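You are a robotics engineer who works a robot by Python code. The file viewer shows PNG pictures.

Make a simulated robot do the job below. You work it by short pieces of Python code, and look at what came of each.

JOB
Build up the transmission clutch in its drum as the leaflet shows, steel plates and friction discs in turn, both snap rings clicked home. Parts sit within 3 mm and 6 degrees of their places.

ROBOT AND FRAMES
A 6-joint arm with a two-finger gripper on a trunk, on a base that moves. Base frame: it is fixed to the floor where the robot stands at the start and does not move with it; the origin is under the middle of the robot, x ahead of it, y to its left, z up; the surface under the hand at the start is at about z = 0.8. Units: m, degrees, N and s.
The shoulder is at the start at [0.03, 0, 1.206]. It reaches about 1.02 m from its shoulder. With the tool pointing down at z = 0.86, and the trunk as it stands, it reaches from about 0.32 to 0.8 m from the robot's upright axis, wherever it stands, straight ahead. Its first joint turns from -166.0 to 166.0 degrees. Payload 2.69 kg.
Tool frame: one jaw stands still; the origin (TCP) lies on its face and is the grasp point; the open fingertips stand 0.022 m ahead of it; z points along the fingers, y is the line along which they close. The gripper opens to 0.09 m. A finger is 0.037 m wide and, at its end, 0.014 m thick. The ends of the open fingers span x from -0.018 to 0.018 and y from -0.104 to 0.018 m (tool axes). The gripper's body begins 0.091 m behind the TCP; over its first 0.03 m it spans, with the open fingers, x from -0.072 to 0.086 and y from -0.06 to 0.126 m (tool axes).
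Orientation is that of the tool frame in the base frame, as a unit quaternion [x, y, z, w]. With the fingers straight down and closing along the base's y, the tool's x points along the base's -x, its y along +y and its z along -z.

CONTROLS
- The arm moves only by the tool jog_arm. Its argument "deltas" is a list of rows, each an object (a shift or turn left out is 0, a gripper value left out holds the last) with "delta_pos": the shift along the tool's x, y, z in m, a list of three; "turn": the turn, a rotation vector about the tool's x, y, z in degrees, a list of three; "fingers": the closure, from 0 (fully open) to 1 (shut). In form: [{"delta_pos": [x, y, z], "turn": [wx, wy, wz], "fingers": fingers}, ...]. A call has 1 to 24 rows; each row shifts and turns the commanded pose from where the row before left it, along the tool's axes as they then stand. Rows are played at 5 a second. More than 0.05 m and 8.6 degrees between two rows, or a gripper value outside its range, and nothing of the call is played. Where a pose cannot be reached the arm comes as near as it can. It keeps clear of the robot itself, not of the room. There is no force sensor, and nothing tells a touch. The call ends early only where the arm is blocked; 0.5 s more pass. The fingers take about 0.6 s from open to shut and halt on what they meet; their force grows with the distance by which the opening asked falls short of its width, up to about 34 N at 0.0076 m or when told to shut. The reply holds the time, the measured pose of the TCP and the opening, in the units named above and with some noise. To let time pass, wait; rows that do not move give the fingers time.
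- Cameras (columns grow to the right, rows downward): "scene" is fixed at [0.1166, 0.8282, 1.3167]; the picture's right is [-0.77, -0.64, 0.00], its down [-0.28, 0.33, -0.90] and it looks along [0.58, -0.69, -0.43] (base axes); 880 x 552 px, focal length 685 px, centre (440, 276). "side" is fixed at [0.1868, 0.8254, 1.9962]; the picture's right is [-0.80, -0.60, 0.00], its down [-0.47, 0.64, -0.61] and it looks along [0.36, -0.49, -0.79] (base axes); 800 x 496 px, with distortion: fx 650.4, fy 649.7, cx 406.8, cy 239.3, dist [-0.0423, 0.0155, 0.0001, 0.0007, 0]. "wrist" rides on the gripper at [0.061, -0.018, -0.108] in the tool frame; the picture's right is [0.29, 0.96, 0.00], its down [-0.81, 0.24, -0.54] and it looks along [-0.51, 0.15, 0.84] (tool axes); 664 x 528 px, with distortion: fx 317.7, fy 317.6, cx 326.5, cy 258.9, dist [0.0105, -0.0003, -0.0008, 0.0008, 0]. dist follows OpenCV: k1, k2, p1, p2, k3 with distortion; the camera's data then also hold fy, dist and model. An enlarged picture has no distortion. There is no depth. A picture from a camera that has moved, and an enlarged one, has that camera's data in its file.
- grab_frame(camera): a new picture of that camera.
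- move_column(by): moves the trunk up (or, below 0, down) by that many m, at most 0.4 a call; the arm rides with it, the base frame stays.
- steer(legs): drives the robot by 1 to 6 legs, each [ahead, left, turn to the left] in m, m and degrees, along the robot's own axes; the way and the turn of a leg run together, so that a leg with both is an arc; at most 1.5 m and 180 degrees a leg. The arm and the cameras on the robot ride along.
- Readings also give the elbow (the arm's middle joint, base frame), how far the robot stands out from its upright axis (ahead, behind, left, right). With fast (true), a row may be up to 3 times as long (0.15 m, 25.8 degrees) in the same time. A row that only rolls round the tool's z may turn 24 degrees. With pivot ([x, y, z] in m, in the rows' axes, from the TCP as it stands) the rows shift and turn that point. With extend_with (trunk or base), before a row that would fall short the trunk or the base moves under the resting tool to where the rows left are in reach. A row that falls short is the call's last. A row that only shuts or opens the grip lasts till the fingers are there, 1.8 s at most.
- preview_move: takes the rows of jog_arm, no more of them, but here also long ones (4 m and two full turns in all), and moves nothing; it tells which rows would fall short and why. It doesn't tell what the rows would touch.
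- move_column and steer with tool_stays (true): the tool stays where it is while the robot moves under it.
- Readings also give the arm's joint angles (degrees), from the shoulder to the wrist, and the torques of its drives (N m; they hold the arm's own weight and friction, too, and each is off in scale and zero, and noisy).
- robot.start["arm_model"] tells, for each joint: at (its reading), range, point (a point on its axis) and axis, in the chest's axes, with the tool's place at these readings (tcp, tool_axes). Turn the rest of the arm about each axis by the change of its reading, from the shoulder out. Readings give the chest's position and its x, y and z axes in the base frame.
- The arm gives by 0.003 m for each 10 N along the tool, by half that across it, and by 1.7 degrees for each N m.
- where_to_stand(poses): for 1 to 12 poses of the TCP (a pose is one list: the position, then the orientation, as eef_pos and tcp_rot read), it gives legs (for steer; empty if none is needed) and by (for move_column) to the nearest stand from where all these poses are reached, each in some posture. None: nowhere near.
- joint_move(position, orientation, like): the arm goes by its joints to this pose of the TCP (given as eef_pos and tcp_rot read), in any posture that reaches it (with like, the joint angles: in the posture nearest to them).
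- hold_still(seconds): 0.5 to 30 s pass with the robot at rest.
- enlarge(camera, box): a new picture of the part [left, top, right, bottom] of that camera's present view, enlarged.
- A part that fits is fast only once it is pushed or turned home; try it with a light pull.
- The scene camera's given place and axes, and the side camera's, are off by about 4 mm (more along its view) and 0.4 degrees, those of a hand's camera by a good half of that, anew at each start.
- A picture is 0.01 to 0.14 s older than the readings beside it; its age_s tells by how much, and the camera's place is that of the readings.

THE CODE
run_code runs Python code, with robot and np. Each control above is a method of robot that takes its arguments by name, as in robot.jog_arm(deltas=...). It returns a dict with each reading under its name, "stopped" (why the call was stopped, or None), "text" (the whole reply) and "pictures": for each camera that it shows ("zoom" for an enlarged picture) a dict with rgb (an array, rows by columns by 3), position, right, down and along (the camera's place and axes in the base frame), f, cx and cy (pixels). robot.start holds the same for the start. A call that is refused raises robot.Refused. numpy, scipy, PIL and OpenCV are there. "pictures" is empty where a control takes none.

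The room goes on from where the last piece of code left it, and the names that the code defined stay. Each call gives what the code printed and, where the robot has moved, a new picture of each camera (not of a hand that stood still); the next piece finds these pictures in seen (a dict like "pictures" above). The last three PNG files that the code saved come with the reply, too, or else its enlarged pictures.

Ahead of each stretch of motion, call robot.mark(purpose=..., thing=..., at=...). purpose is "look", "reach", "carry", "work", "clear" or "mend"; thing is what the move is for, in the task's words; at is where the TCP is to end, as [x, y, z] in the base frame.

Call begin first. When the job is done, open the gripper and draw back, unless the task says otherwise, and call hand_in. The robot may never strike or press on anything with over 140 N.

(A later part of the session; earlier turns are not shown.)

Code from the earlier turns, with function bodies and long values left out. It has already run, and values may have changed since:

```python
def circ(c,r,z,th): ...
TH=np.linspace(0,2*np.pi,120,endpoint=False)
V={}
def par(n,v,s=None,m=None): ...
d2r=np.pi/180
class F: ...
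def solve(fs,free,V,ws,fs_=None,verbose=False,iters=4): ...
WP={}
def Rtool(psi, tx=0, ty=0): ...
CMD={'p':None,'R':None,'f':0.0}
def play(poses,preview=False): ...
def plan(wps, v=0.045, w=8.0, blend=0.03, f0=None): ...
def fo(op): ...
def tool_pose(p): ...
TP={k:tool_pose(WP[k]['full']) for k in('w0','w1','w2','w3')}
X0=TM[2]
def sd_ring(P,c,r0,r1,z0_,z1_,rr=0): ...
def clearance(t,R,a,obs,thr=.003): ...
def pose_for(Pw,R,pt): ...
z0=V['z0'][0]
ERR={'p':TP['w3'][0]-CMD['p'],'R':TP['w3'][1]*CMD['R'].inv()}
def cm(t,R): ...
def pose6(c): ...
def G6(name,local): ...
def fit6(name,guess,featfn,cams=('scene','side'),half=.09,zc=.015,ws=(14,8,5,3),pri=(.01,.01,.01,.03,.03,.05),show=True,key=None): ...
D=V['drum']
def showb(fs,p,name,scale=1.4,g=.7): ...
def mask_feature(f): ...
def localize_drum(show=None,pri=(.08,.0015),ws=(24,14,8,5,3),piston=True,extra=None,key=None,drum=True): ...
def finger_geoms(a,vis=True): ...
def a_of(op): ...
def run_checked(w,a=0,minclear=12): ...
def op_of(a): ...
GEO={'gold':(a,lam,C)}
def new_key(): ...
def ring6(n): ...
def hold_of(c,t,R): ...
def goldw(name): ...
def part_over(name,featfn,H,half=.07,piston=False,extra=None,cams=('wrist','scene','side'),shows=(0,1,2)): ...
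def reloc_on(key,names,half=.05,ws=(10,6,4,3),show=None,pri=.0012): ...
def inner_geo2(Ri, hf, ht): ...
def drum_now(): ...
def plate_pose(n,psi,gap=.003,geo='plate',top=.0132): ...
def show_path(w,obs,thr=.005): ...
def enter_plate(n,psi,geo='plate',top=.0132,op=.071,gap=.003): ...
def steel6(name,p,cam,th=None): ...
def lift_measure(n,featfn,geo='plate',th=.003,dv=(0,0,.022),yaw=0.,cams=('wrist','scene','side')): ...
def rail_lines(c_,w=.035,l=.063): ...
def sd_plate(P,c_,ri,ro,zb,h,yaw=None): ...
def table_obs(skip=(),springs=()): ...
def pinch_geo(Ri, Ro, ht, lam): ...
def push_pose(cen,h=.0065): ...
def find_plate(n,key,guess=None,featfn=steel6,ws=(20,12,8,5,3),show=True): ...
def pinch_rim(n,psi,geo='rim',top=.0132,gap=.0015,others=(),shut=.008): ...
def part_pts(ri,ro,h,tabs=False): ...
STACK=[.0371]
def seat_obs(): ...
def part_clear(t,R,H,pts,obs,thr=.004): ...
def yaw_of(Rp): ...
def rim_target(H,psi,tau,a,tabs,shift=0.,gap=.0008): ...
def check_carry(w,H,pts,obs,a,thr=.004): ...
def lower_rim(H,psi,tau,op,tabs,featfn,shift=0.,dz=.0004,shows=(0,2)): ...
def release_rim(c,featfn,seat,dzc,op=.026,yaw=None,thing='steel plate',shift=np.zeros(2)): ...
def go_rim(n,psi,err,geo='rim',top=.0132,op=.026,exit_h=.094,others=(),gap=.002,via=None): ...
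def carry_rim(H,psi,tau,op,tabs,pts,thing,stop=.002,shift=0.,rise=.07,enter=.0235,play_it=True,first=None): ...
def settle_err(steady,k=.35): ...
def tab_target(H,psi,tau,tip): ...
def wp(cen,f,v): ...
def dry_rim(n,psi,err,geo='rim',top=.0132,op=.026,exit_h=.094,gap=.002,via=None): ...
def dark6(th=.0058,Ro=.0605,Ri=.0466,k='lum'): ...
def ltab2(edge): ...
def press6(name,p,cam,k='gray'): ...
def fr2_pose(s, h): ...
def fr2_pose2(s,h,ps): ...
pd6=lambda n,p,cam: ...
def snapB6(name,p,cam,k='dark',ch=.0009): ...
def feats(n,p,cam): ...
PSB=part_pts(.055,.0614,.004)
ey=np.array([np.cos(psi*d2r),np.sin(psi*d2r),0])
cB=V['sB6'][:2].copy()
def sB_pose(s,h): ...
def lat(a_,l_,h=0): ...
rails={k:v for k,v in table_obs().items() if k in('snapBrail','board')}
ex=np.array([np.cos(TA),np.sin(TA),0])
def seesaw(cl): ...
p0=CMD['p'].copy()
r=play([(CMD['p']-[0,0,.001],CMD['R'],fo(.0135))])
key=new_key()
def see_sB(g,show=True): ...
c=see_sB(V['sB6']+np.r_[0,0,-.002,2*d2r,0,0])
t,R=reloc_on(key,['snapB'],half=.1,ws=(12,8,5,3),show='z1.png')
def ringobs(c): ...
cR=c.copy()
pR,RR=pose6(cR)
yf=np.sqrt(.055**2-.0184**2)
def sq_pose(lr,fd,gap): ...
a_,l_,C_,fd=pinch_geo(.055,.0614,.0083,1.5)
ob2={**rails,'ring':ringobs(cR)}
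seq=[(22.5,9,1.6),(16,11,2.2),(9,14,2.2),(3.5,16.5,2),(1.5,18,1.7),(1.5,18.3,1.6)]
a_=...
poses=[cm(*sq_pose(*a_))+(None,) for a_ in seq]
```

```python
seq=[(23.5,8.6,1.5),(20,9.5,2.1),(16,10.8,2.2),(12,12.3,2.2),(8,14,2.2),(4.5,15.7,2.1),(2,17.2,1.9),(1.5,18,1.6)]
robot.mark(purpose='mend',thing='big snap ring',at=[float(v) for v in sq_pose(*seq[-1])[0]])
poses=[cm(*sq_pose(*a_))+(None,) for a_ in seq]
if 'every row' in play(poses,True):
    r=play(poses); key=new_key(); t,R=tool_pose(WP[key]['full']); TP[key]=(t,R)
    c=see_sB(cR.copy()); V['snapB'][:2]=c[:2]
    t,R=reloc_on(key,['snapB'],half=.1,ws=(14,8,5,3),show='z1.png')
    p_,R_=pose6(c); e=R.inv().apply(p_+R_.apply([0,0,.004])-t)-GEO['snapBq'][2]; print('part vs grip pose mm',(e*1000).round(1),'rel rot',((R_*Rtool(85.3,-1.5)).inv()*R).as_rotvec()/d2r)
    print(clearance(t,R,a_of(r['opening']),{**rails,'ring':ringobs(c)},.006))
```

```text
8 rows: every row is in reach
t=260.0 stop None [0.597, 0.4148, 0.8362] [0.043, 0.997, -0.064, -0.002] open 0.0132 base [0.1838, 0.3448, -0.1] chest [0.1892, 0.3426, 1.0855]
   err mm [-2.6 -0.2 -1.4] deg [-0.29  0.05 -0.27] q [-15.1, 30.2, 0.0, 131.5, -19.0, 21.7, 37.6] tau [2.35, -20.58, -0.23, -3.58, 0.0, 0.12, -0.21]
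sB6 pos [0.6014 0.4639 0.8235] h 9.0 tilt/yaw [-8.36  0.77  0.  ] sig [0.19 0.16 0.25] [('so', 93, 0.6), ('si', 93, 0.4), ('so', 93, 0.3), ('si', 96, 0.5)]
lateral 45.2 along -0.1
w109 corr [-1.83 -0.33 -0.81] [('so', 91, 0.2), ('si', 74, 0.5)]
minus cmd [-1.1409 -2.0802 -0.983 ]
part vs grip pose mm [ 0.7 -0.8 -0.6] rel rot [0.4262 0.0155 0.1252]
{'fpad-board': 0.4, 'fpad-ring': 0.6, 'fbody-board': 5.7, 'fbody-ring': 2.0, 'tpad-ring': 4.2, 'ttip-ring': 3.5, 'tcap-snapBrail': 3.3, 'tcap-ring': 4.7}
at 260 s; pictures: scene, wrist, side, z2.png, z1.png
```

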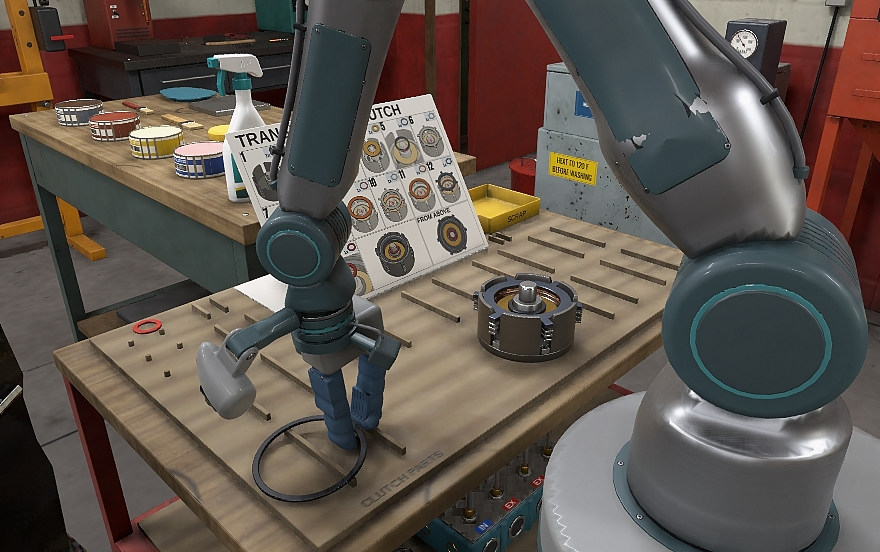

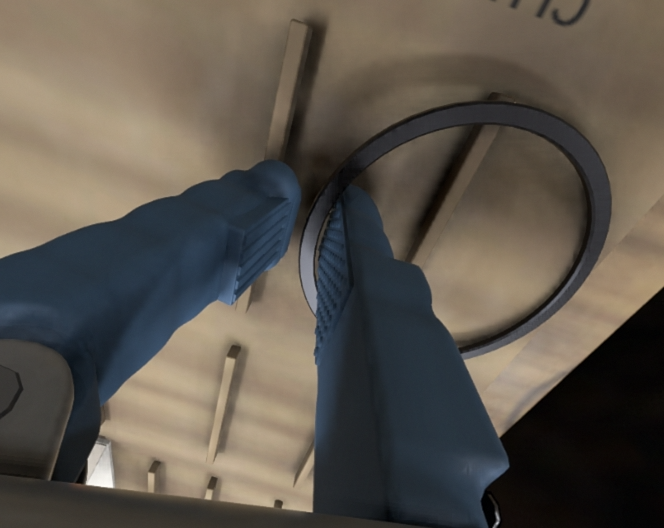

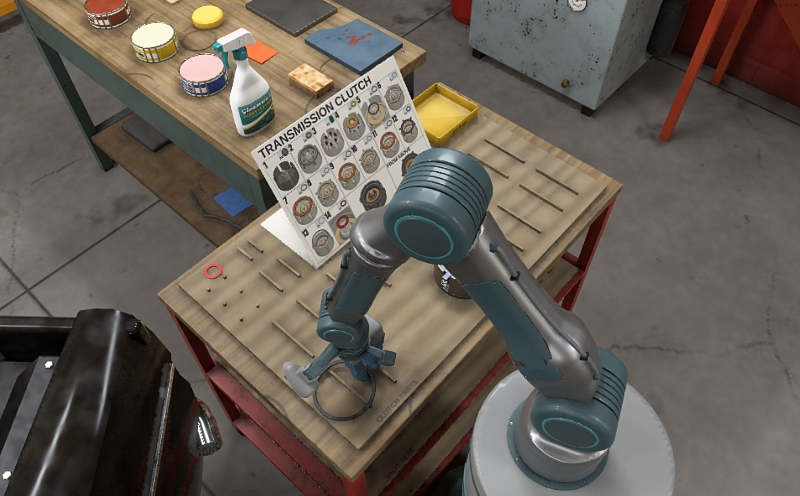

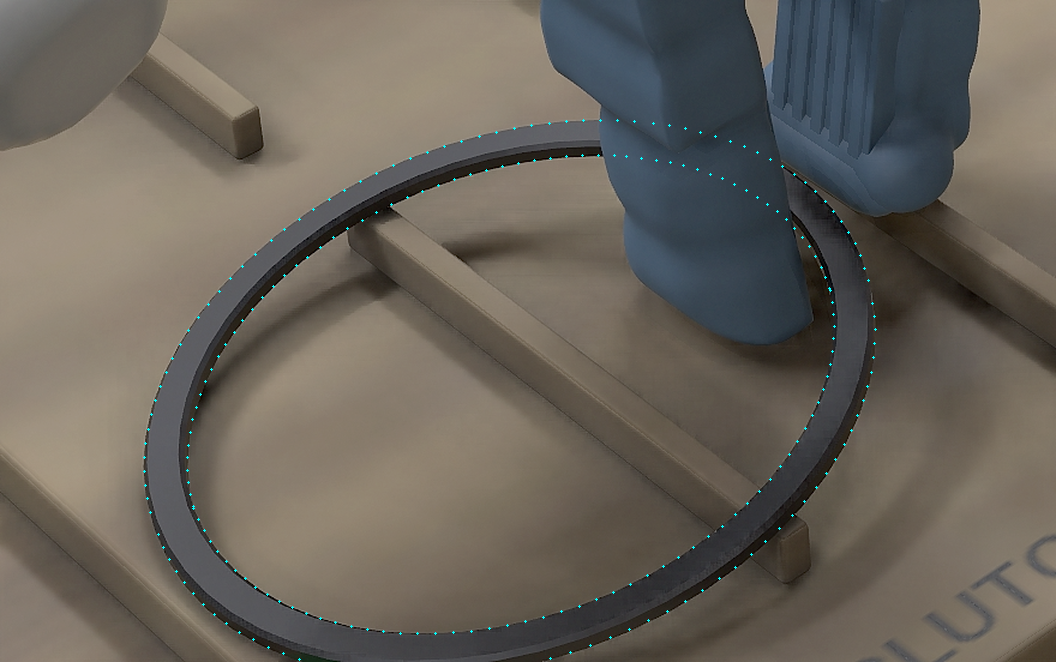

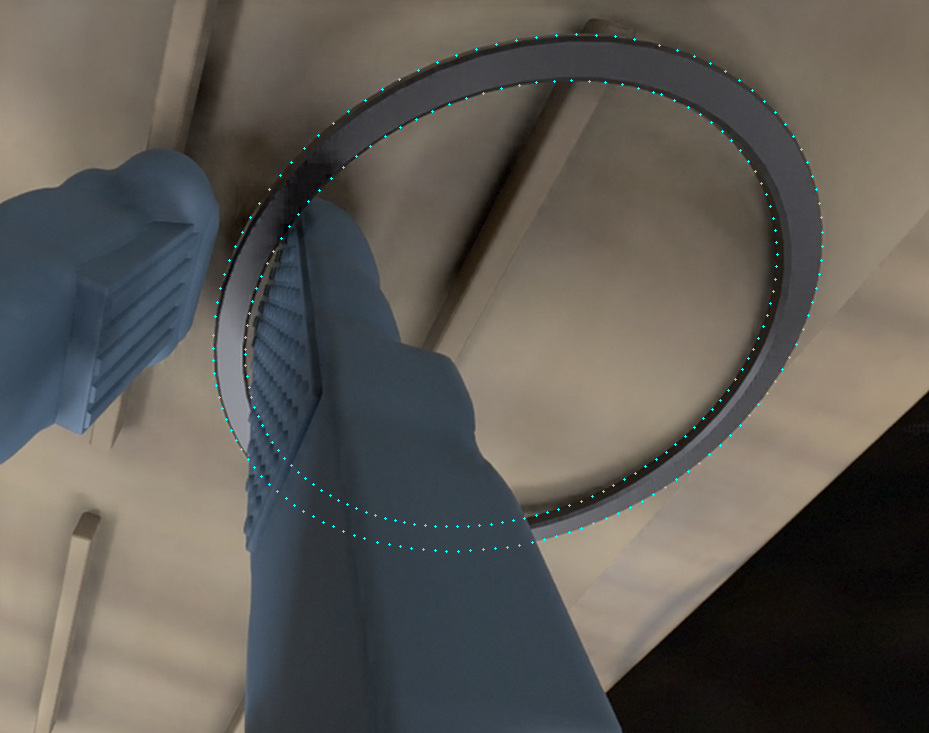

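```python
r=play([(CMD['p'],CMD['R'],1.0)])
c=see_sB(cR.copy(),show=False)
if .005<r['opening']<.011:
    robot.mark(purpose='carry',thing='big snap ring',at=[float(v) for v in np.r_[D[:2],z0+.075]])
    p1=CMD['p'].copy(); dv=np.array([0,-.002,.012]); r=play([(p1+[0,0,.003],CMD['R'],None),(p1+dv*[.5,.5,.65],CMD['R'],None),(p1+dv,CMD['R'],None)])
    key=new_key(); t,R=tool_pose(WP[key]['full']); TP[key]=(t,R)
    c=see_sB(c+np.r_[dv,0,0,0]); V['snapB'][:2]=c[:2]
    t,R=reloc_on(key,['snapB'],half=.1,ws=(14,8,5,3),show='z1.png'); HP6=hold_of(c,t,R); print('in tool',HP6['p']*1000)
    for tau in (4,5,6,7):
        tf,Rf,ps=rim_target(HP6,55.3,tau,a_of(r['opening']),False); W=tf+Rf.apply(HP6['p']+HP6['R'].apply(PSB)); print(tau,'low %.1f high %.1f'%((W[:,2].min()-z0)*1000,(W[:,2].max()-z0)*1000),part_clear(tf,Rf,HP6,PSB,seat_obs(),.005),clearance(tf,Rf,a_of(r['opening']),seat_obs(),.005),clearance(tf,Rf,a_of(.013),seat_obs(),.005))
```

```text
t=261.3 stop None [0.5971, 0.4131, 0.8359] [0.043, 0.997, -0.064, -0.002] open 0.0078 base [0.1838, 0.3449, -0.1] chest [0.1891, 0.3428, 1.0854]
   err mm [-2.5 -1.9 -1.7] deg [-0.29  0.05 -0.27] q [-14.9, 30.2, 0.0, 131.6, -19.1, 21.6, 37.6] tau [2.3, -20.78, -0.2, -3.5, -0.2, 0.07, -0.09]
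sB6 pos [0.6013 0.4652 0.8236] h 9.1 tilt/yaw [-8.38  0.9   0.  ] sig [0.2  0.16 0.25] [('so', 91, 0.6), ('si', 93, 0.4), ('so', 87, 0.2), ('si', 93, 0.5)]
lateral 46.5 along -0.3
t=262.3 stop None [0.5968, 0.4107, 0.8471] [0.041, 0.997, -0.064, -0.002] open 0.0078 base [0.1838, 0.3448, -0.1] chest [0.1889, 0.3427, 1.0855]
   err mm [-2.8 -2.3 -2.5] deg [-0.29  0.06 -0.04] q [-14.6, 28.4, 0.0, 131.7, -18.1, 23.2, 36.2] tau [1.78, -19.68, -0.01, -4.29, -0.22, 0.12, -0.03]
sB6 pos [0.6018 0.4622 0.8347] h 20.2 tilt/yaw [-8.63  0.83  0.  ] sig [0.18 0.15 0.23] [('so', 91, 0.6), ('si', 100, 0.3), ('so', 92, 0.3), ('si', 91, 0.3)]
lateral 43.6 along 0.4
w110 corr [-1.58  0.56 -0.57] [('so', 80, 0.3), ('si', 68, 0.3)]
minus cmd [-1.4191 -3.1225 -1.7493]
in tool [ 0.8159 53.7486  6.2281]
4 low 67.1 high 79.7 {'wall': 2.6, 'stack': 4.8} {'fpad-stack': -2.8, 'fbody-stack': 3.4, 'tpad-wall': 5.0, 'ttip-wall': 1.5, 'tcap-wall': 0.8} {'fpad-stack': -2.8, 'fbody-stack': 3.4, 'ttip-wall': 0.6, 'tcap-wall': 1.8}
5 low 64.8 high 79.5 {'wall': 2.5, 'stack': 2.5} {'fpad-stack': -3.2, 'fbody-stack': 2.9, 'ttip-wall': 1.5, 'tcap-wall': 0.8} {'fpad-stack': -3.2, 'fbody-stack': 2.9, 'ttip-wall': 0.6, 'tcap-wall': 1.9}
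6 low 62.6 high 79.4 {'wall': 2.5, 'stack': 0.3} {'fpad-stack': -3.6, 'fbody-stack': 2.5, 'ttip-wall': 1.4, 'tcap-wall': 0.8} {'fpad-stack': -3.6, 'fbody-stack': 2.5, 'ttip-wall': 0.6, 'tcap-wall': 1.9}
7 low 60.3 high 79.3 {'wall': 2.5, 'stack': -1.2} {'fpad-stack': -3.9, 'fbody-stack': 2.0, 'ttip-wall': 1.4, 'tcap-wall': 0.8} {'fpad-stack': -3.9, 'fbody-stack': 2.0, 'ttip-wall': 0.6, 'tcap-wall': 1.8}
at 262 s; pictures: scene, wrist, side, z2.png, z1.png
```

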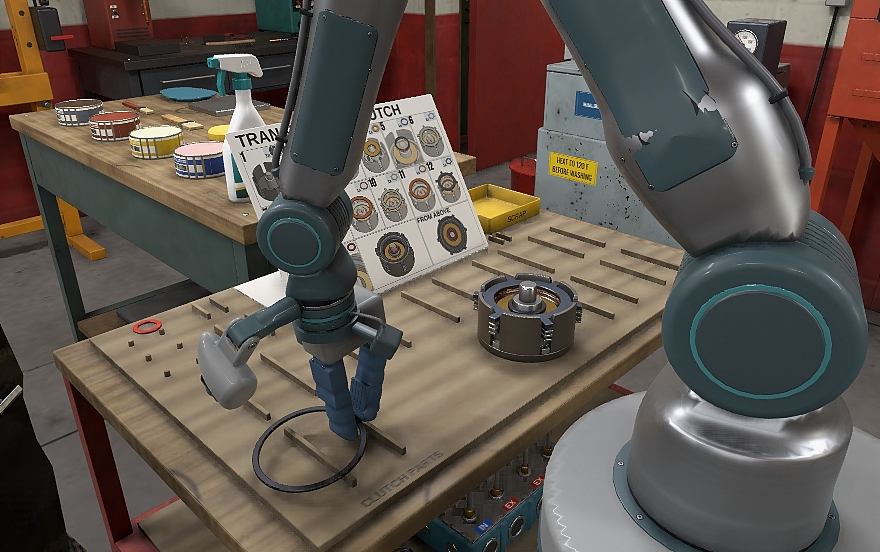

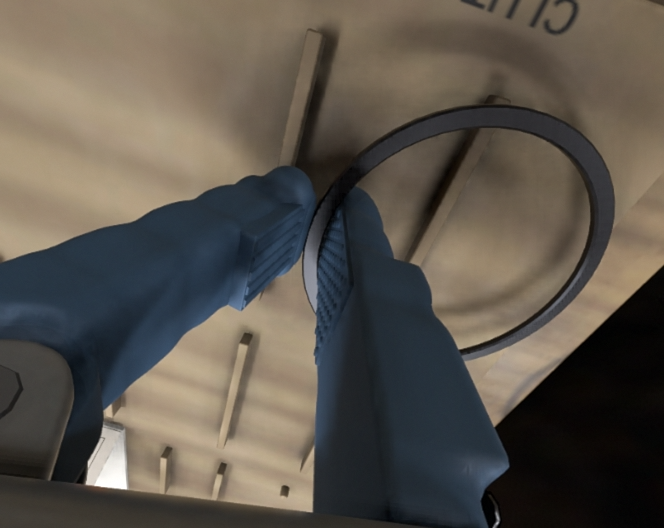

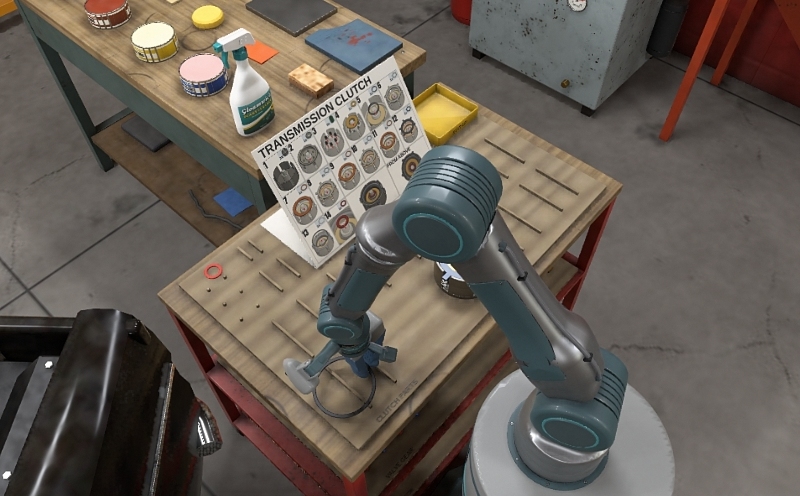

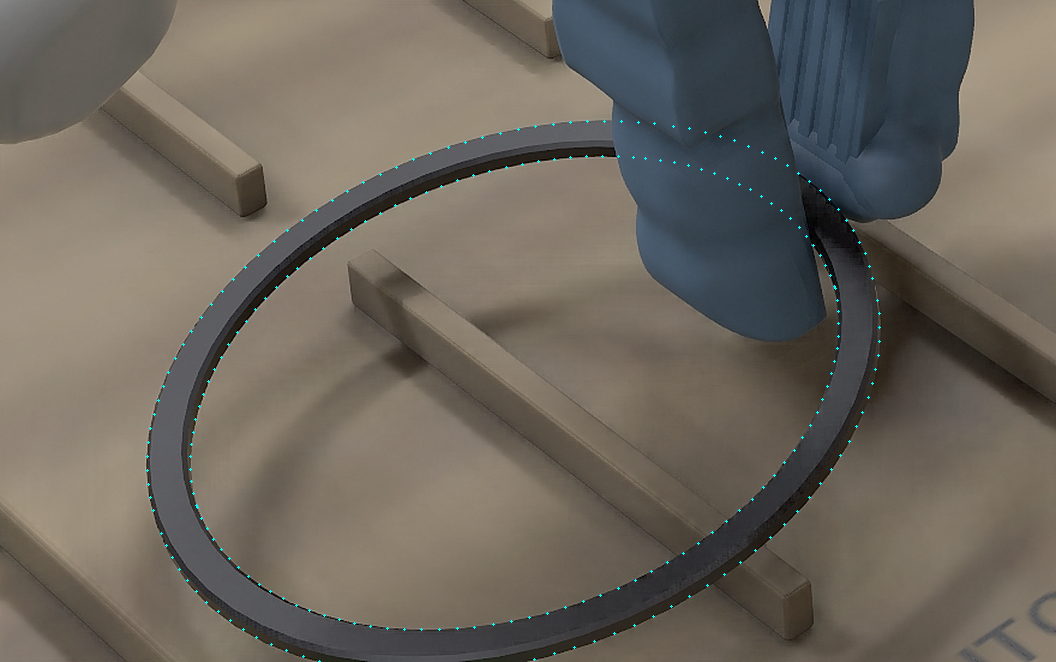

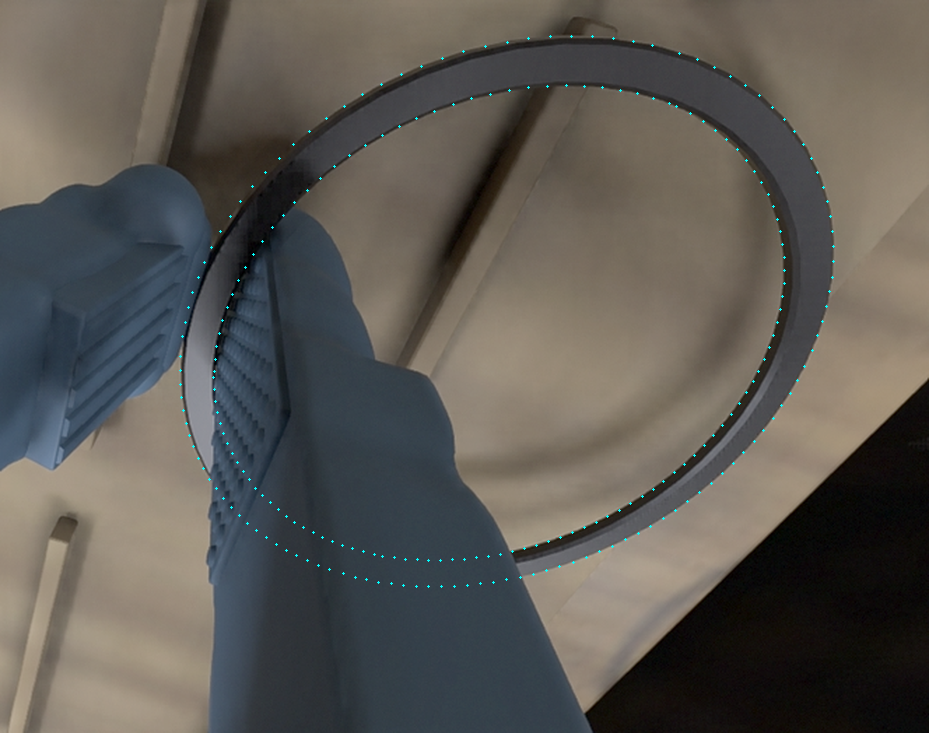

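```python
ERRD=np.array([-.0022,-.0015,-.0011]); TAU=7.3; PS=55.3
rim_target0=rim_target
def rim_target(H,psi,tau,a,tabs,shift=0.,gap=.0008):
    t_,R_,ps=rim_target0(H,psi,tau,a,tabs,shift,gap); low=(t_+R_.apply(finger_geoms(a)['fpad'][0]))[:,2].min()
    return t_+[0,0,max(0,z0+STACK[-1]+.0012-low)],R_,ps
tf,Rf,ps=rim_target(HP6,PS,TAU,a_of(.0078),False,.0007); W=tf+Rf.apply(HP6['p']+HP6['R'].apply(PSB)); print('low %.1f high %.1f'%((W[:,2].min()-z0)*1000,(W[:,2].max()-z0)*1000),part_clear(tf,Rf,HP6,PSB,seat_obs(),.005),clearance(tf,Rf,a_of(.014),seat_obs(),.008))
w=carry_rim(HP6,PS,TAU,.0078,False,PSB,'big snap ring',stop=.010,enter=.019,shift=.0007,play_it=False)
pl=plan(w); bad=[{**part_clear(p_+ERR['p'],R_,HP6,PSB,{**seat_obs(),**table_obs()},.004),**clearance(p_+ERR['p'],R_,a_of(.0078),{**seat_obs(),**table_obs()},.004)} for p_,R_,_ in pl]; print(bad)
if not any(bad):
    r=run_checked(w,-19)
    key,t,R,c,g=part_over('hp6',snapB6,HP6,half=.095)
```

```text
low 65.3 high 84.9 {'wall': 1.9, 'stack': 3.0} {'fpad-wall': 8.0, 'fpad-stack': 1.3, 'fbody-stack': 7.6, 'ttip-wall': 6.0, 'tcap-wall': 6.8}
part-leaflet 199 [(369, 34), (347, 51), (308, 60), (269, 69), (230, 77), (191, 86), (152, 97), (113, 104), (73, 105), (33, 106), (11, 104), (1, 98), (1, 88), (1, 84)]
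[{}, {}, {}, {}, {}, {}, {}, {}, {}, {}, {}, {}, {}, {}]
leaflet ((206, 'gray'), 0.442)
14 rows: every row is in reach
t=266.3 stop None [0.5425, 0.047, 0.9094] [0.297, 0.953, -0.051, -0.016] open 0.0078 base [0.1838, 0.3448, -0.1] chest [0.1886, 0.3413, 1.0861]
   err mm [-1.5 -1.9 -1.3] deg [-0.1   0.17 -0.21] q [38.7, 23.7, 0.0, 123.6, -11.5, 32.7, 5.5] tau [1.83, -20.75, 0.04, -5.87, -0.19, 0.0, -0.1]
w111 corr [-0.    0.01  0.  ] [-0.62 -0.54  0.49] [('rimo', 17, 1.8), ('rimi', 24, 1.3), ('hub', 30, 0.9)]
   tool [0.5433 0.0477 0.9103] minus cmd mm [-0.7 -1.2 -0.4] deg [-0.03  0.3  -0.2 ]
hp6 pos [0.5722 0.0915 0.8979] h 83.4 tilt/yaw [ -5.49   4.1  -29.78] sig [0.14 0.12 0.15] [('so', 71, 0.6), ('si', 42, 0.5), ('so', 71, 1.3), ('si', 63, 0.8), ('so', 98, 0.5), ('si', 81, 0.6)]
   in tool [ 1.1 53.5  6.7] off drum [1.45 0.85] | by hold [1.83 0.96] h 83.9
at 266 s; pictures: scene, wrist, side, z1.png, z2.png, z3.png
```

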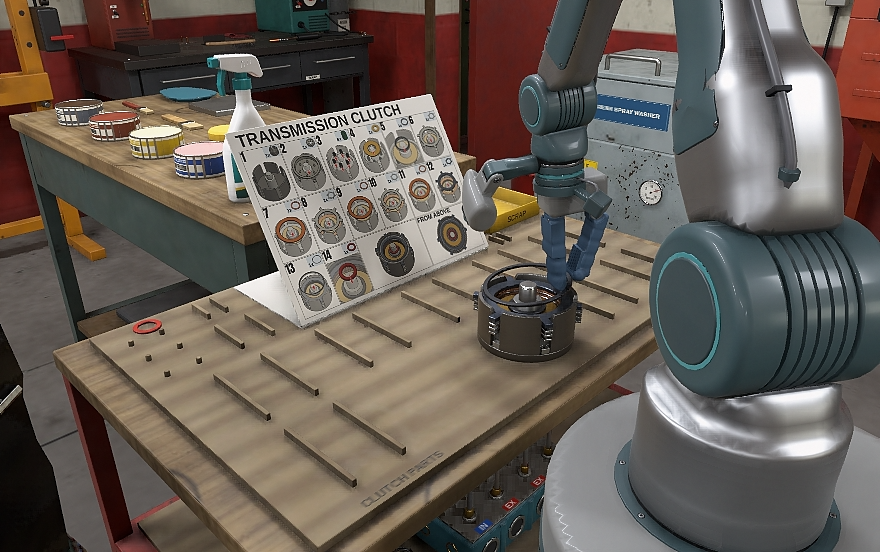

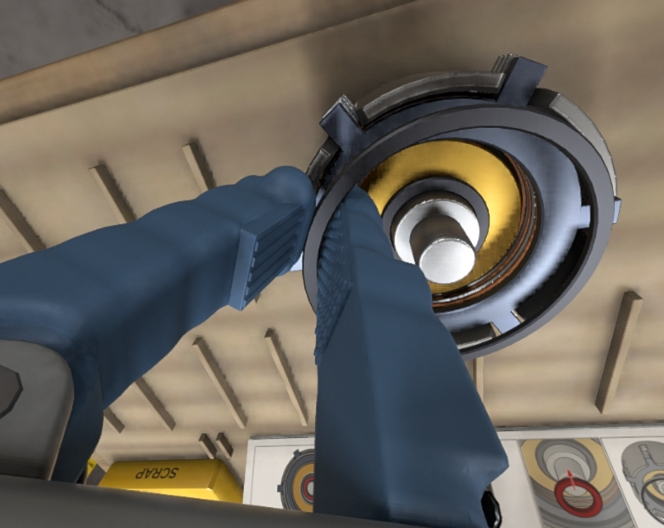

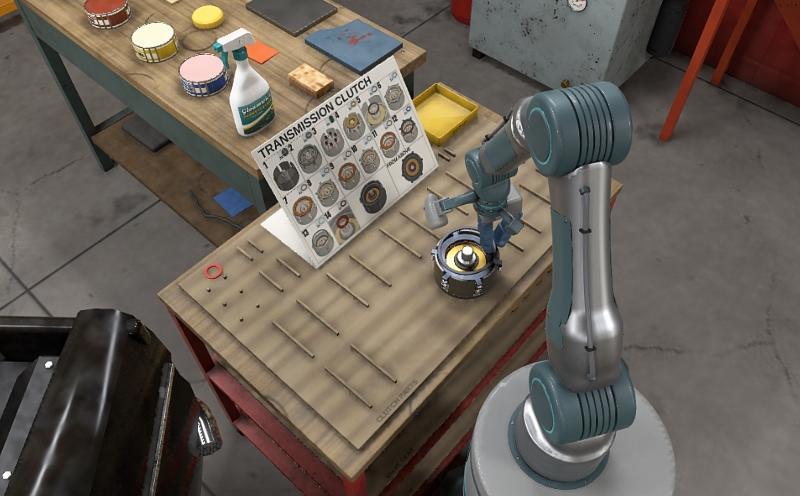

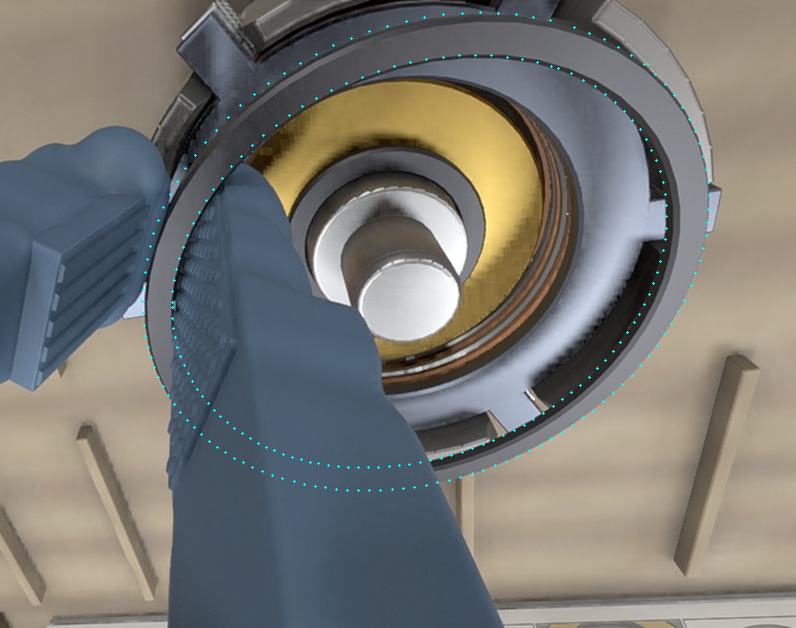

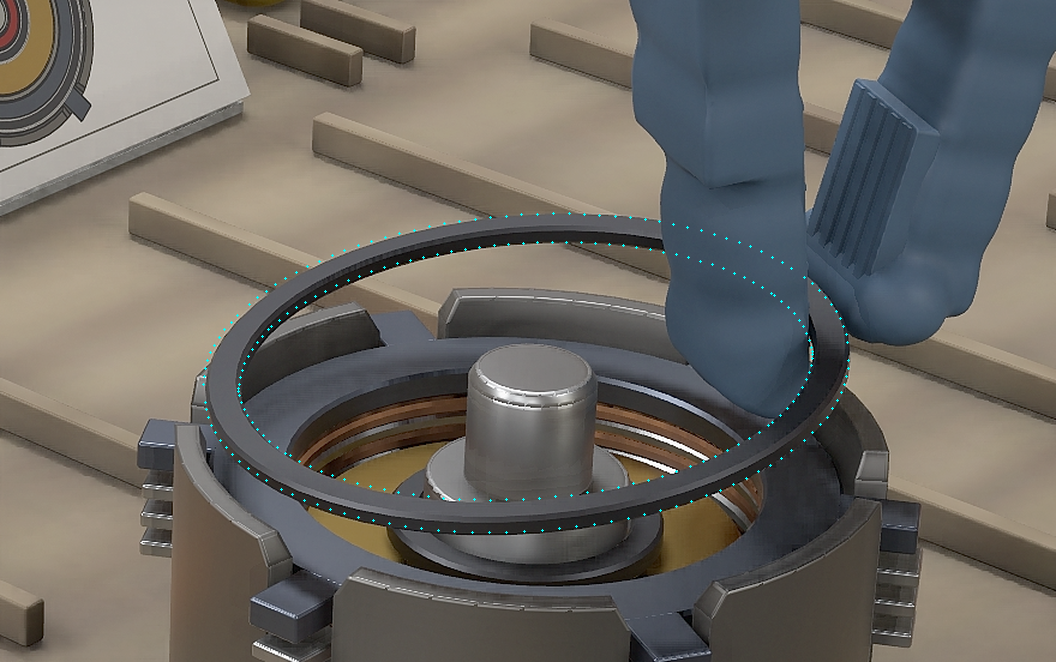

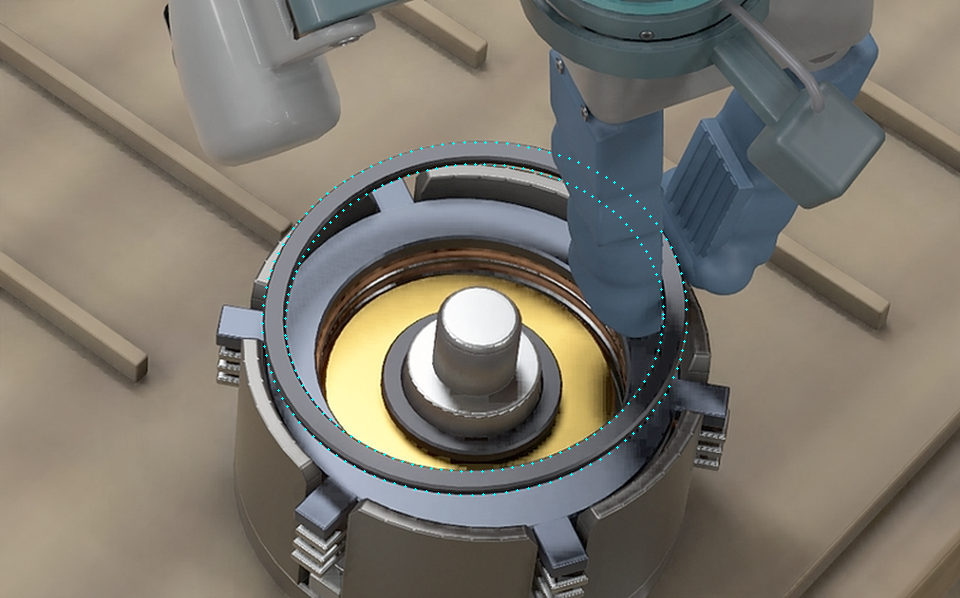

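```python
HP6=hold_of(c,t,R); eyD=np.array([np.cos(PS*d2r),np.sin(PS*d2r),0])
low=(t+R.apply(finger_geoms(-20)['fpad'][0]))[:,2].min(); dz=low-(z0+STACK[-1]+.0012); e=D[:2]+.0006*eyD[:2]-c[:2]; print('dz',dz,'e',e)
p1=CMD['p']+np.r_[e,-dz]; r=play([(p1+[0,0,dz*f],CMD['R'],None) for f in(.75,.35,.08,0)])
key,t,R,c,g=part_over('hp6',snapB6,HP6,half=.095,shows=(1,2))
H2=hold_of(c,t,R); print(part_clear(t,R,H2,PSB,seat_obs(),.008),clearance(t,R,a_of(.0078),seat_obs(),.006))
```

```text
dz 0.010725903358434818 e [-0.0011 -0.0004]
t=267.4 stop None [0.5395, 0.0464, 0.8992] [0.297, 0.953, -0.051, -0.017] open 0.0078 base [0.1838, 0.3449, -0.1] chest [0.1886, 0.3413, 1.0861]
   err mm [-3.4 -2.1 -0.7] deg [-0.06  0.28 -0.21] q [39.0, 24.9, 0.0, 124.1, -12.0, 31.1, 5.8] tau [2.02, -20.79, -0.23, -5.54, -0.19, -0.07, -0.07]
w112 corr [-0. -0.  0.] [ 0.55 -0.09 -0.48] [('rimo', 39, 0.4), ('rimi', 38, 1.0), ('hub', 35, 2.4)]
   tool [0.5409 0.0466 0.8986] minus cmd mm [-2.  -1.9 -1.3] deg [-0.04  0.33 -0.27]
hp6 pos [0.5703 0.0904 0.8865] h 72.0 tilt/yaw [ -5.99   4.57 -29.81] sig [0.12 0.13 0.13] [('so', 27, 0.7), ('si', 55, 0.5), ('so', 65, 0.4), ('si', 70, 0.3), ('so', 68, 1.2), ('si', 82, 0.8)]
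   in tool [ 0.7 53.7  6.3] off drum [-0.44 -0.29] | by hold [-0.92 -0.3 ] h 71.7
{'wall': 2.6, 'stack': 1.7} {'fpad-stack': 0.2, 'tcap-wall': 5.6}
at 267 s; pictures: scene, wrist, side, z2.png, z3.png
```

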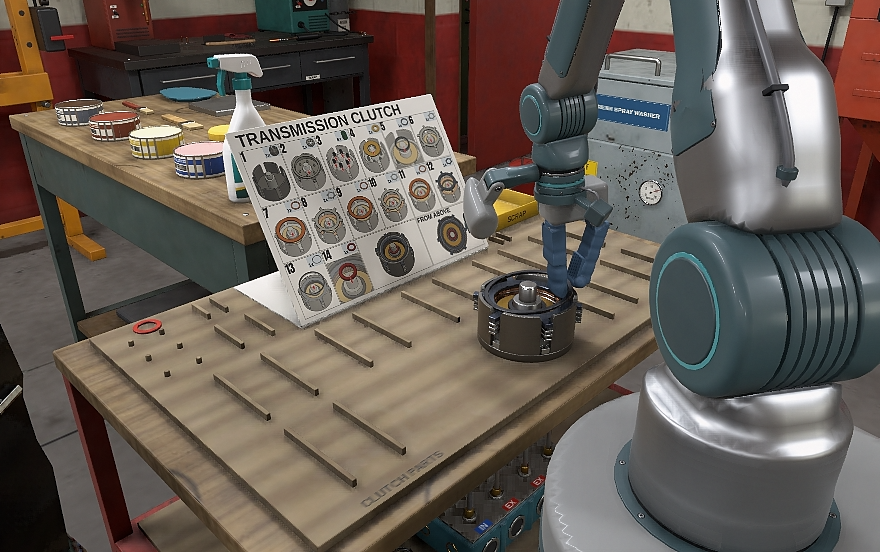

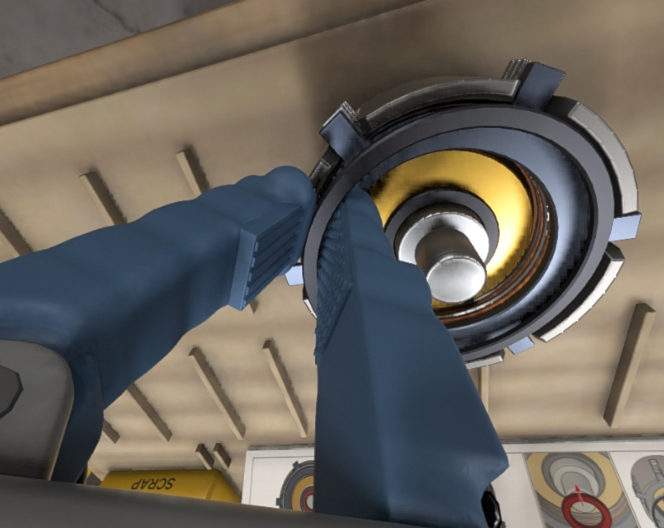

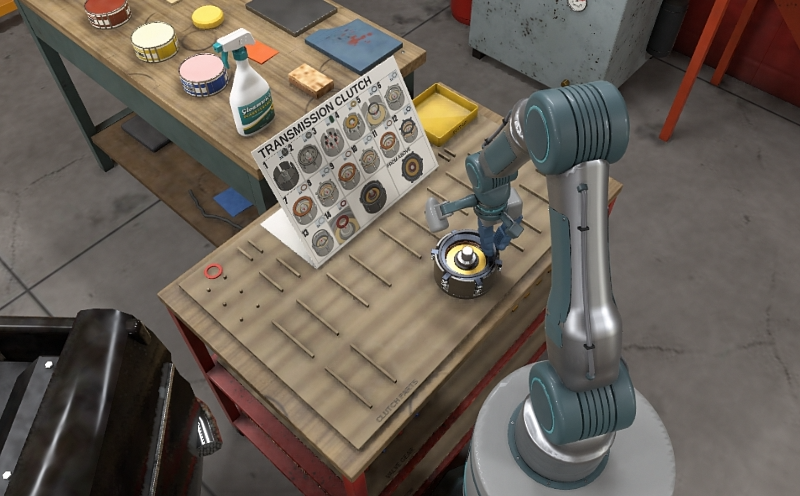

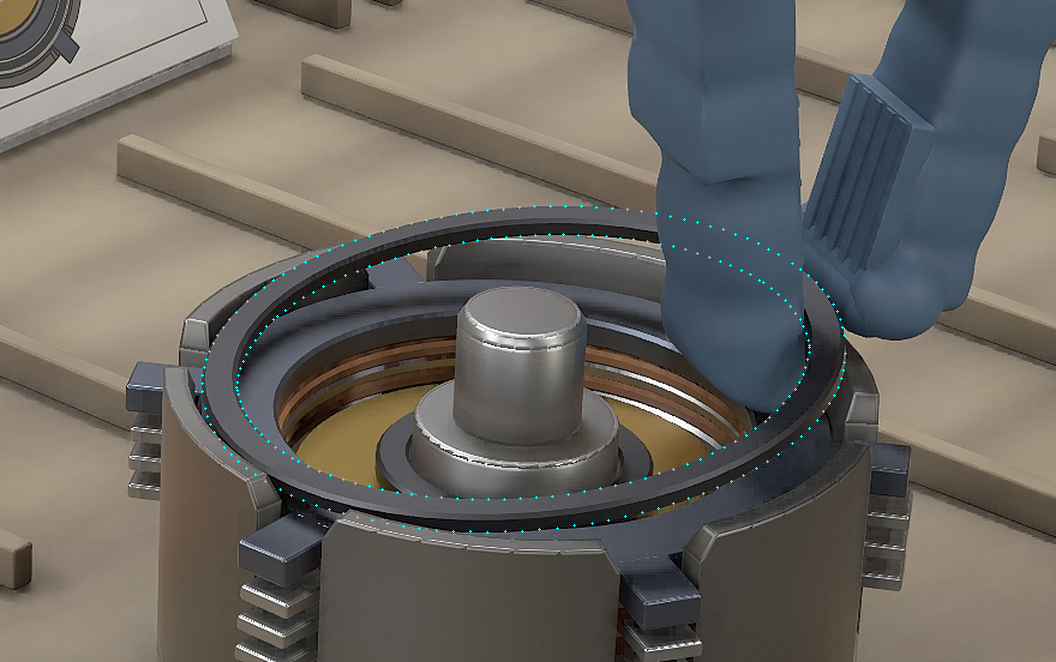

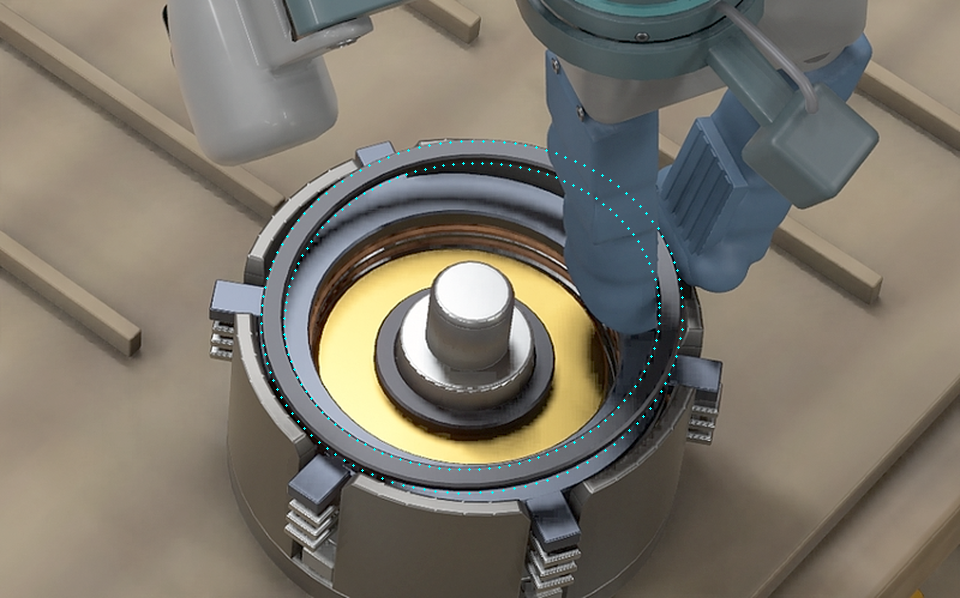

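```python
robot.mark(purpose='clear',thing='big snap ring',at=[float(v) for v in t+[0,0,.006]])
p1=CMD['p']+np.r_[.0006,.0008,.0003]; r=play([(p1,CMD['R'],None),(p1,CMD['R'],fo(.0145))])
key,t,R=localize_drum(piston=False)
for k in ('dark',):
    c,fs,pics=fit6('hp6',np.r_[D[:2],z0+.063,0,0,0],lambda n,p,cam:snapB6(n,p,cam,k),cams=('wrist','scene','side'),half=.095,zc=0,key=key,ws=(10,6,4,3),show=False,pri=(.002,.002,.003,.03,.03,.001)); print('off',(c[:2]-D[:2])*1000)
for i,p in enumerate(pics): showb(fs,p,'z%d.png'%(i+1),1.3)
```

```text
t=268.3 stop None [0.5414, 0.0469, 0.8981] [0.298, 0.953, -0.05, -0.019] open 0.0144 base [0.1838, 0.3449, -0.1] chest [0.1886, 0.3414, 1.0862]
   err mm [-2.1 -2.4 -2.1] deg [ 0.11  0.46 -0.34] q [38.9, 24.9, 0.0, 123.9, -11.8, 31.4, 5.7] tau [2.74, -20.47, 0.03, -5.94, -0.2, -0.05, -0.13]
w113 corr [ 0. -0. -0.] [-0.07  0.31 -0.47] [('rimo', 33, 0.4), ('rimi', 52, 0.5), ('hub', 34, 2.2)]
   tool [0.5419 0.0473 0.8996] minus cmd mm [-1.6 -2.  -0.7] deg [ 0.08  0.47 -0.33]
hp6 pos [0.5701 0.0901 0.8772] h 62.7 tilt/yaw [1.54 1.2  0.  ] sig [0.12 0.12 0.15] [('so', 23, 1.5), ('si', 74, 0.7), ('so', 54, 1.3), ('si', 81, 0.8), ('so', 52, 1.2), ('si', 101, 0.6)]
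off [-0.6462 -0.5932]
at 268 s; pictures: scene, wrist, side, z1.png, z2.png, z3.png
```

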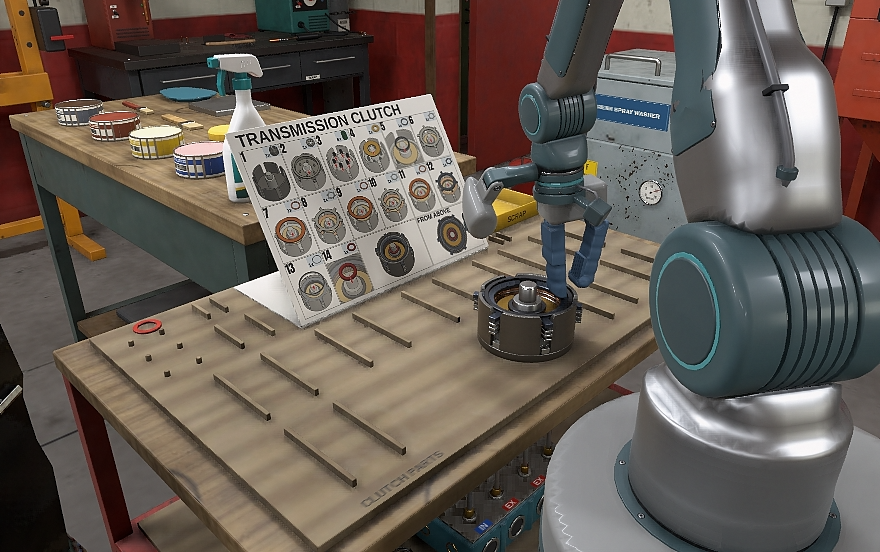

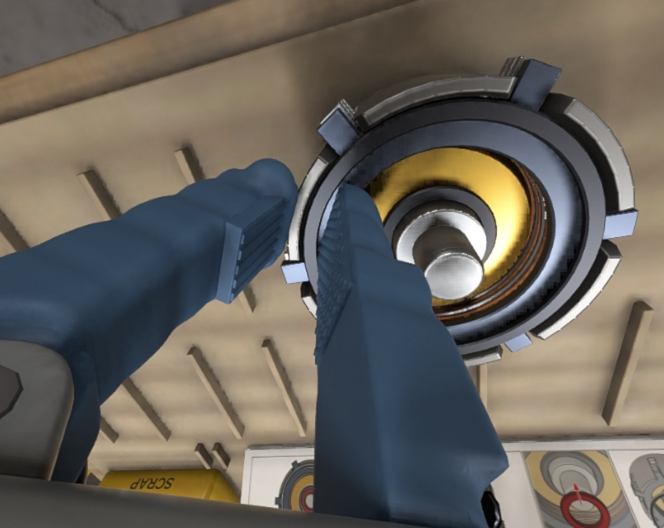

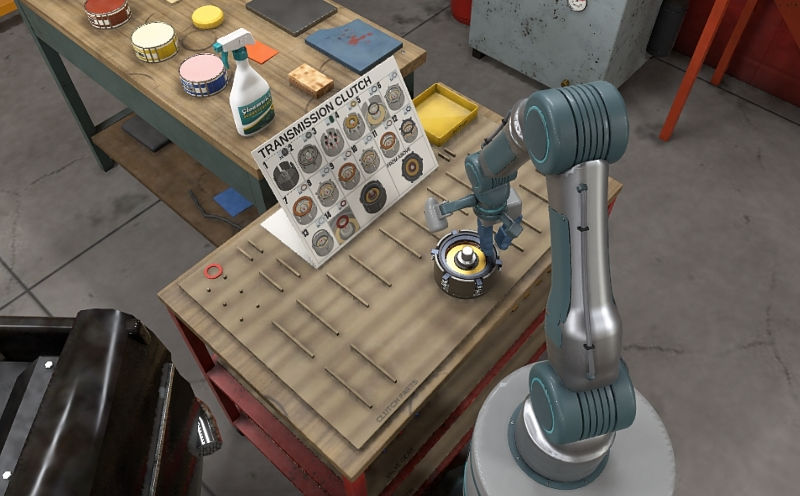

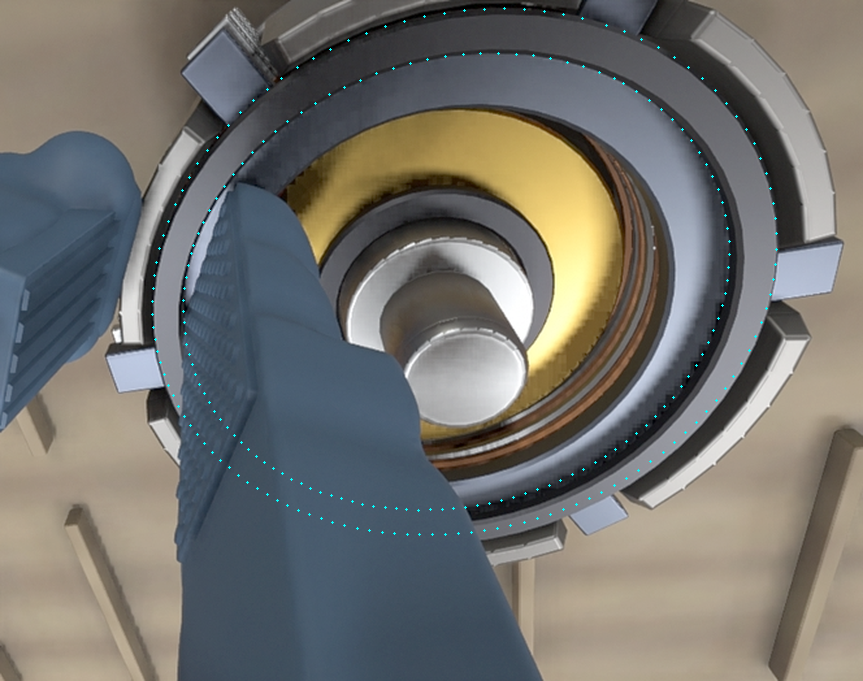

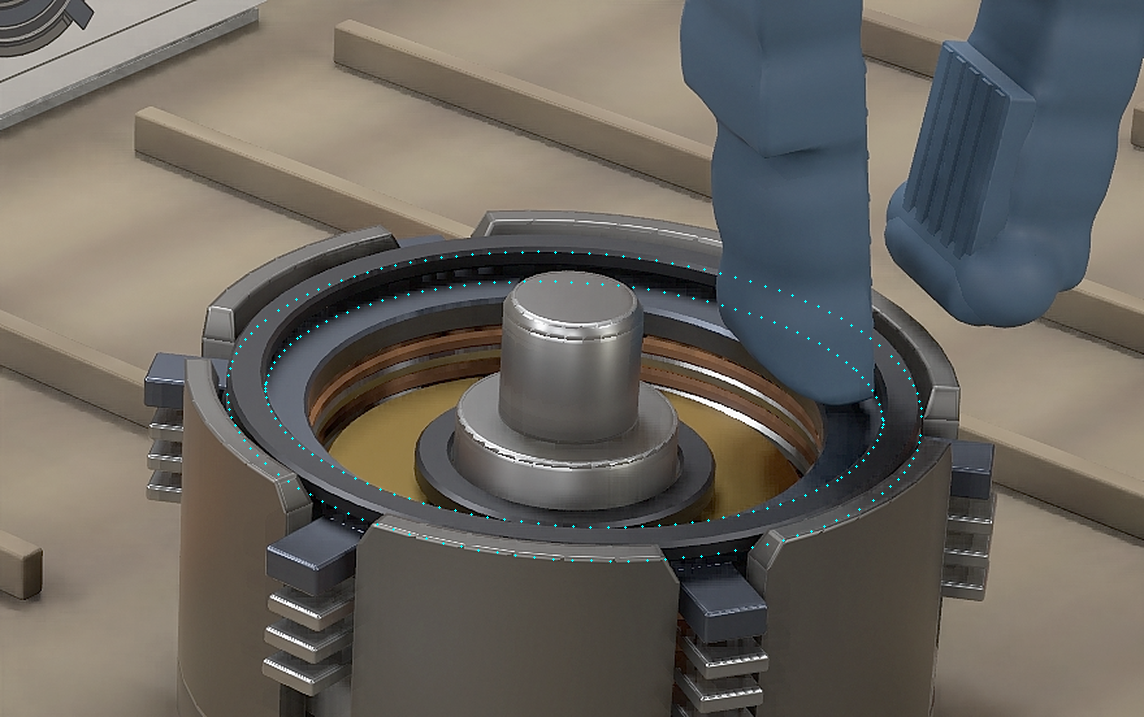

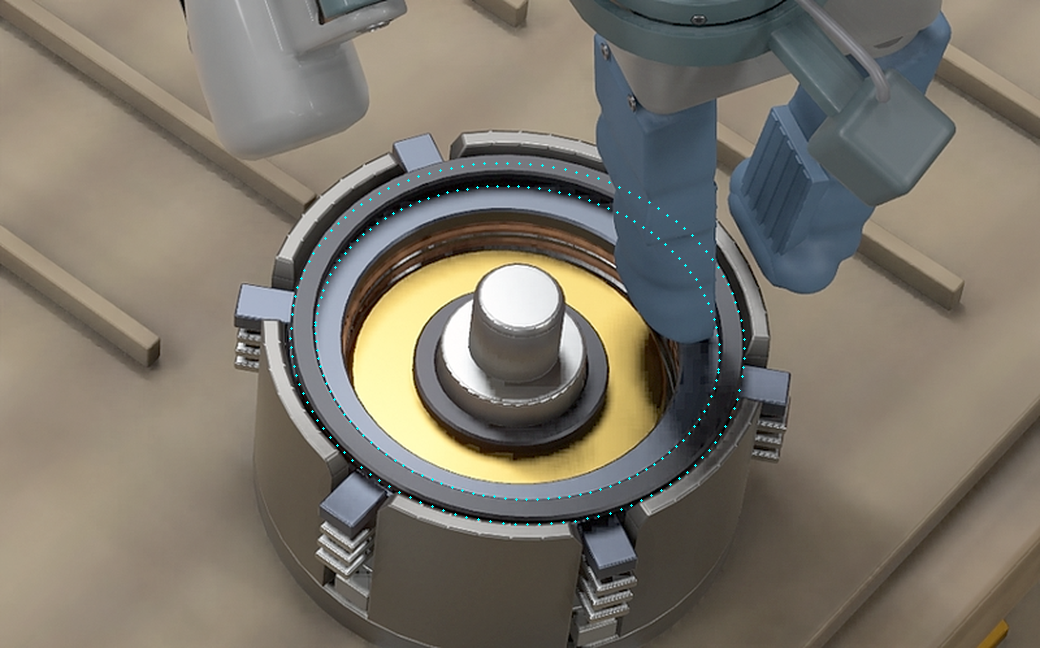

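```python
par('dsT',[.0605,.0559],[.0005,.0005])
def snapT6(name,p,cam):
    fs=[F(p,cam,G6(name,lambda V,t,o=o:circ((0,0),V['dsT'][o],.004,t)[None]),TH,'lum',-1 if o else 1,mincon=5,tag='T'+'oi'[o]) for o in (0,1)]
    return [mask_feature(f) for f in fs]
def see_ring(key,h=.064,ws=(12,8,5,3),dims=False,show=(0,1,2),g=None):
    c,fs,pics=fit6('hp6',np.r_[D[:2],z0+h,0,0,0] if g is None else g,snapT6,cams=('wrist','scene','side'),half=.08,zc=0,key=key,ws=ws,show=False,pri=(.003,.003,.004,.04,.04,.001))
    if dims: solve(fs,['hp6','dsT'],V,(4,3,3)); c=V['hp6'].copy(); print('dims',V['dsT']*1000)
    print('off',((c[:2]-D[:2])*1000).round(2),'h %.2f'%((c[2]-z0)*1000),'tilt',(c[3:5]/d2r).round(2))
    for i in show: showb(fs,pics[i],'z%d.png'%(i+1),1.4,.55)
    return c
c=see_ring(key,.0645,dims=True)
```

```text
hp6 pos [0.5704 0.0901 0.8786] h 64.1 tilt/yaw [-0.27  0.38 -0.  ] sig [0.11 0.1  0.14] [('To', 44, 1.9), ('Ti', 71, 0.2), ('To', 55, 1.0), ('Ti', 63, 0.7), ('To', 80, 0.7), ('Ti', 82, 0.7)]
dims [60.8303 55.6308]
off [-0.48 -0.45] h 64.21 tilt [-0.02  0.07]
at 268 s; pictures: z1.png, z2.png, z3.png
```

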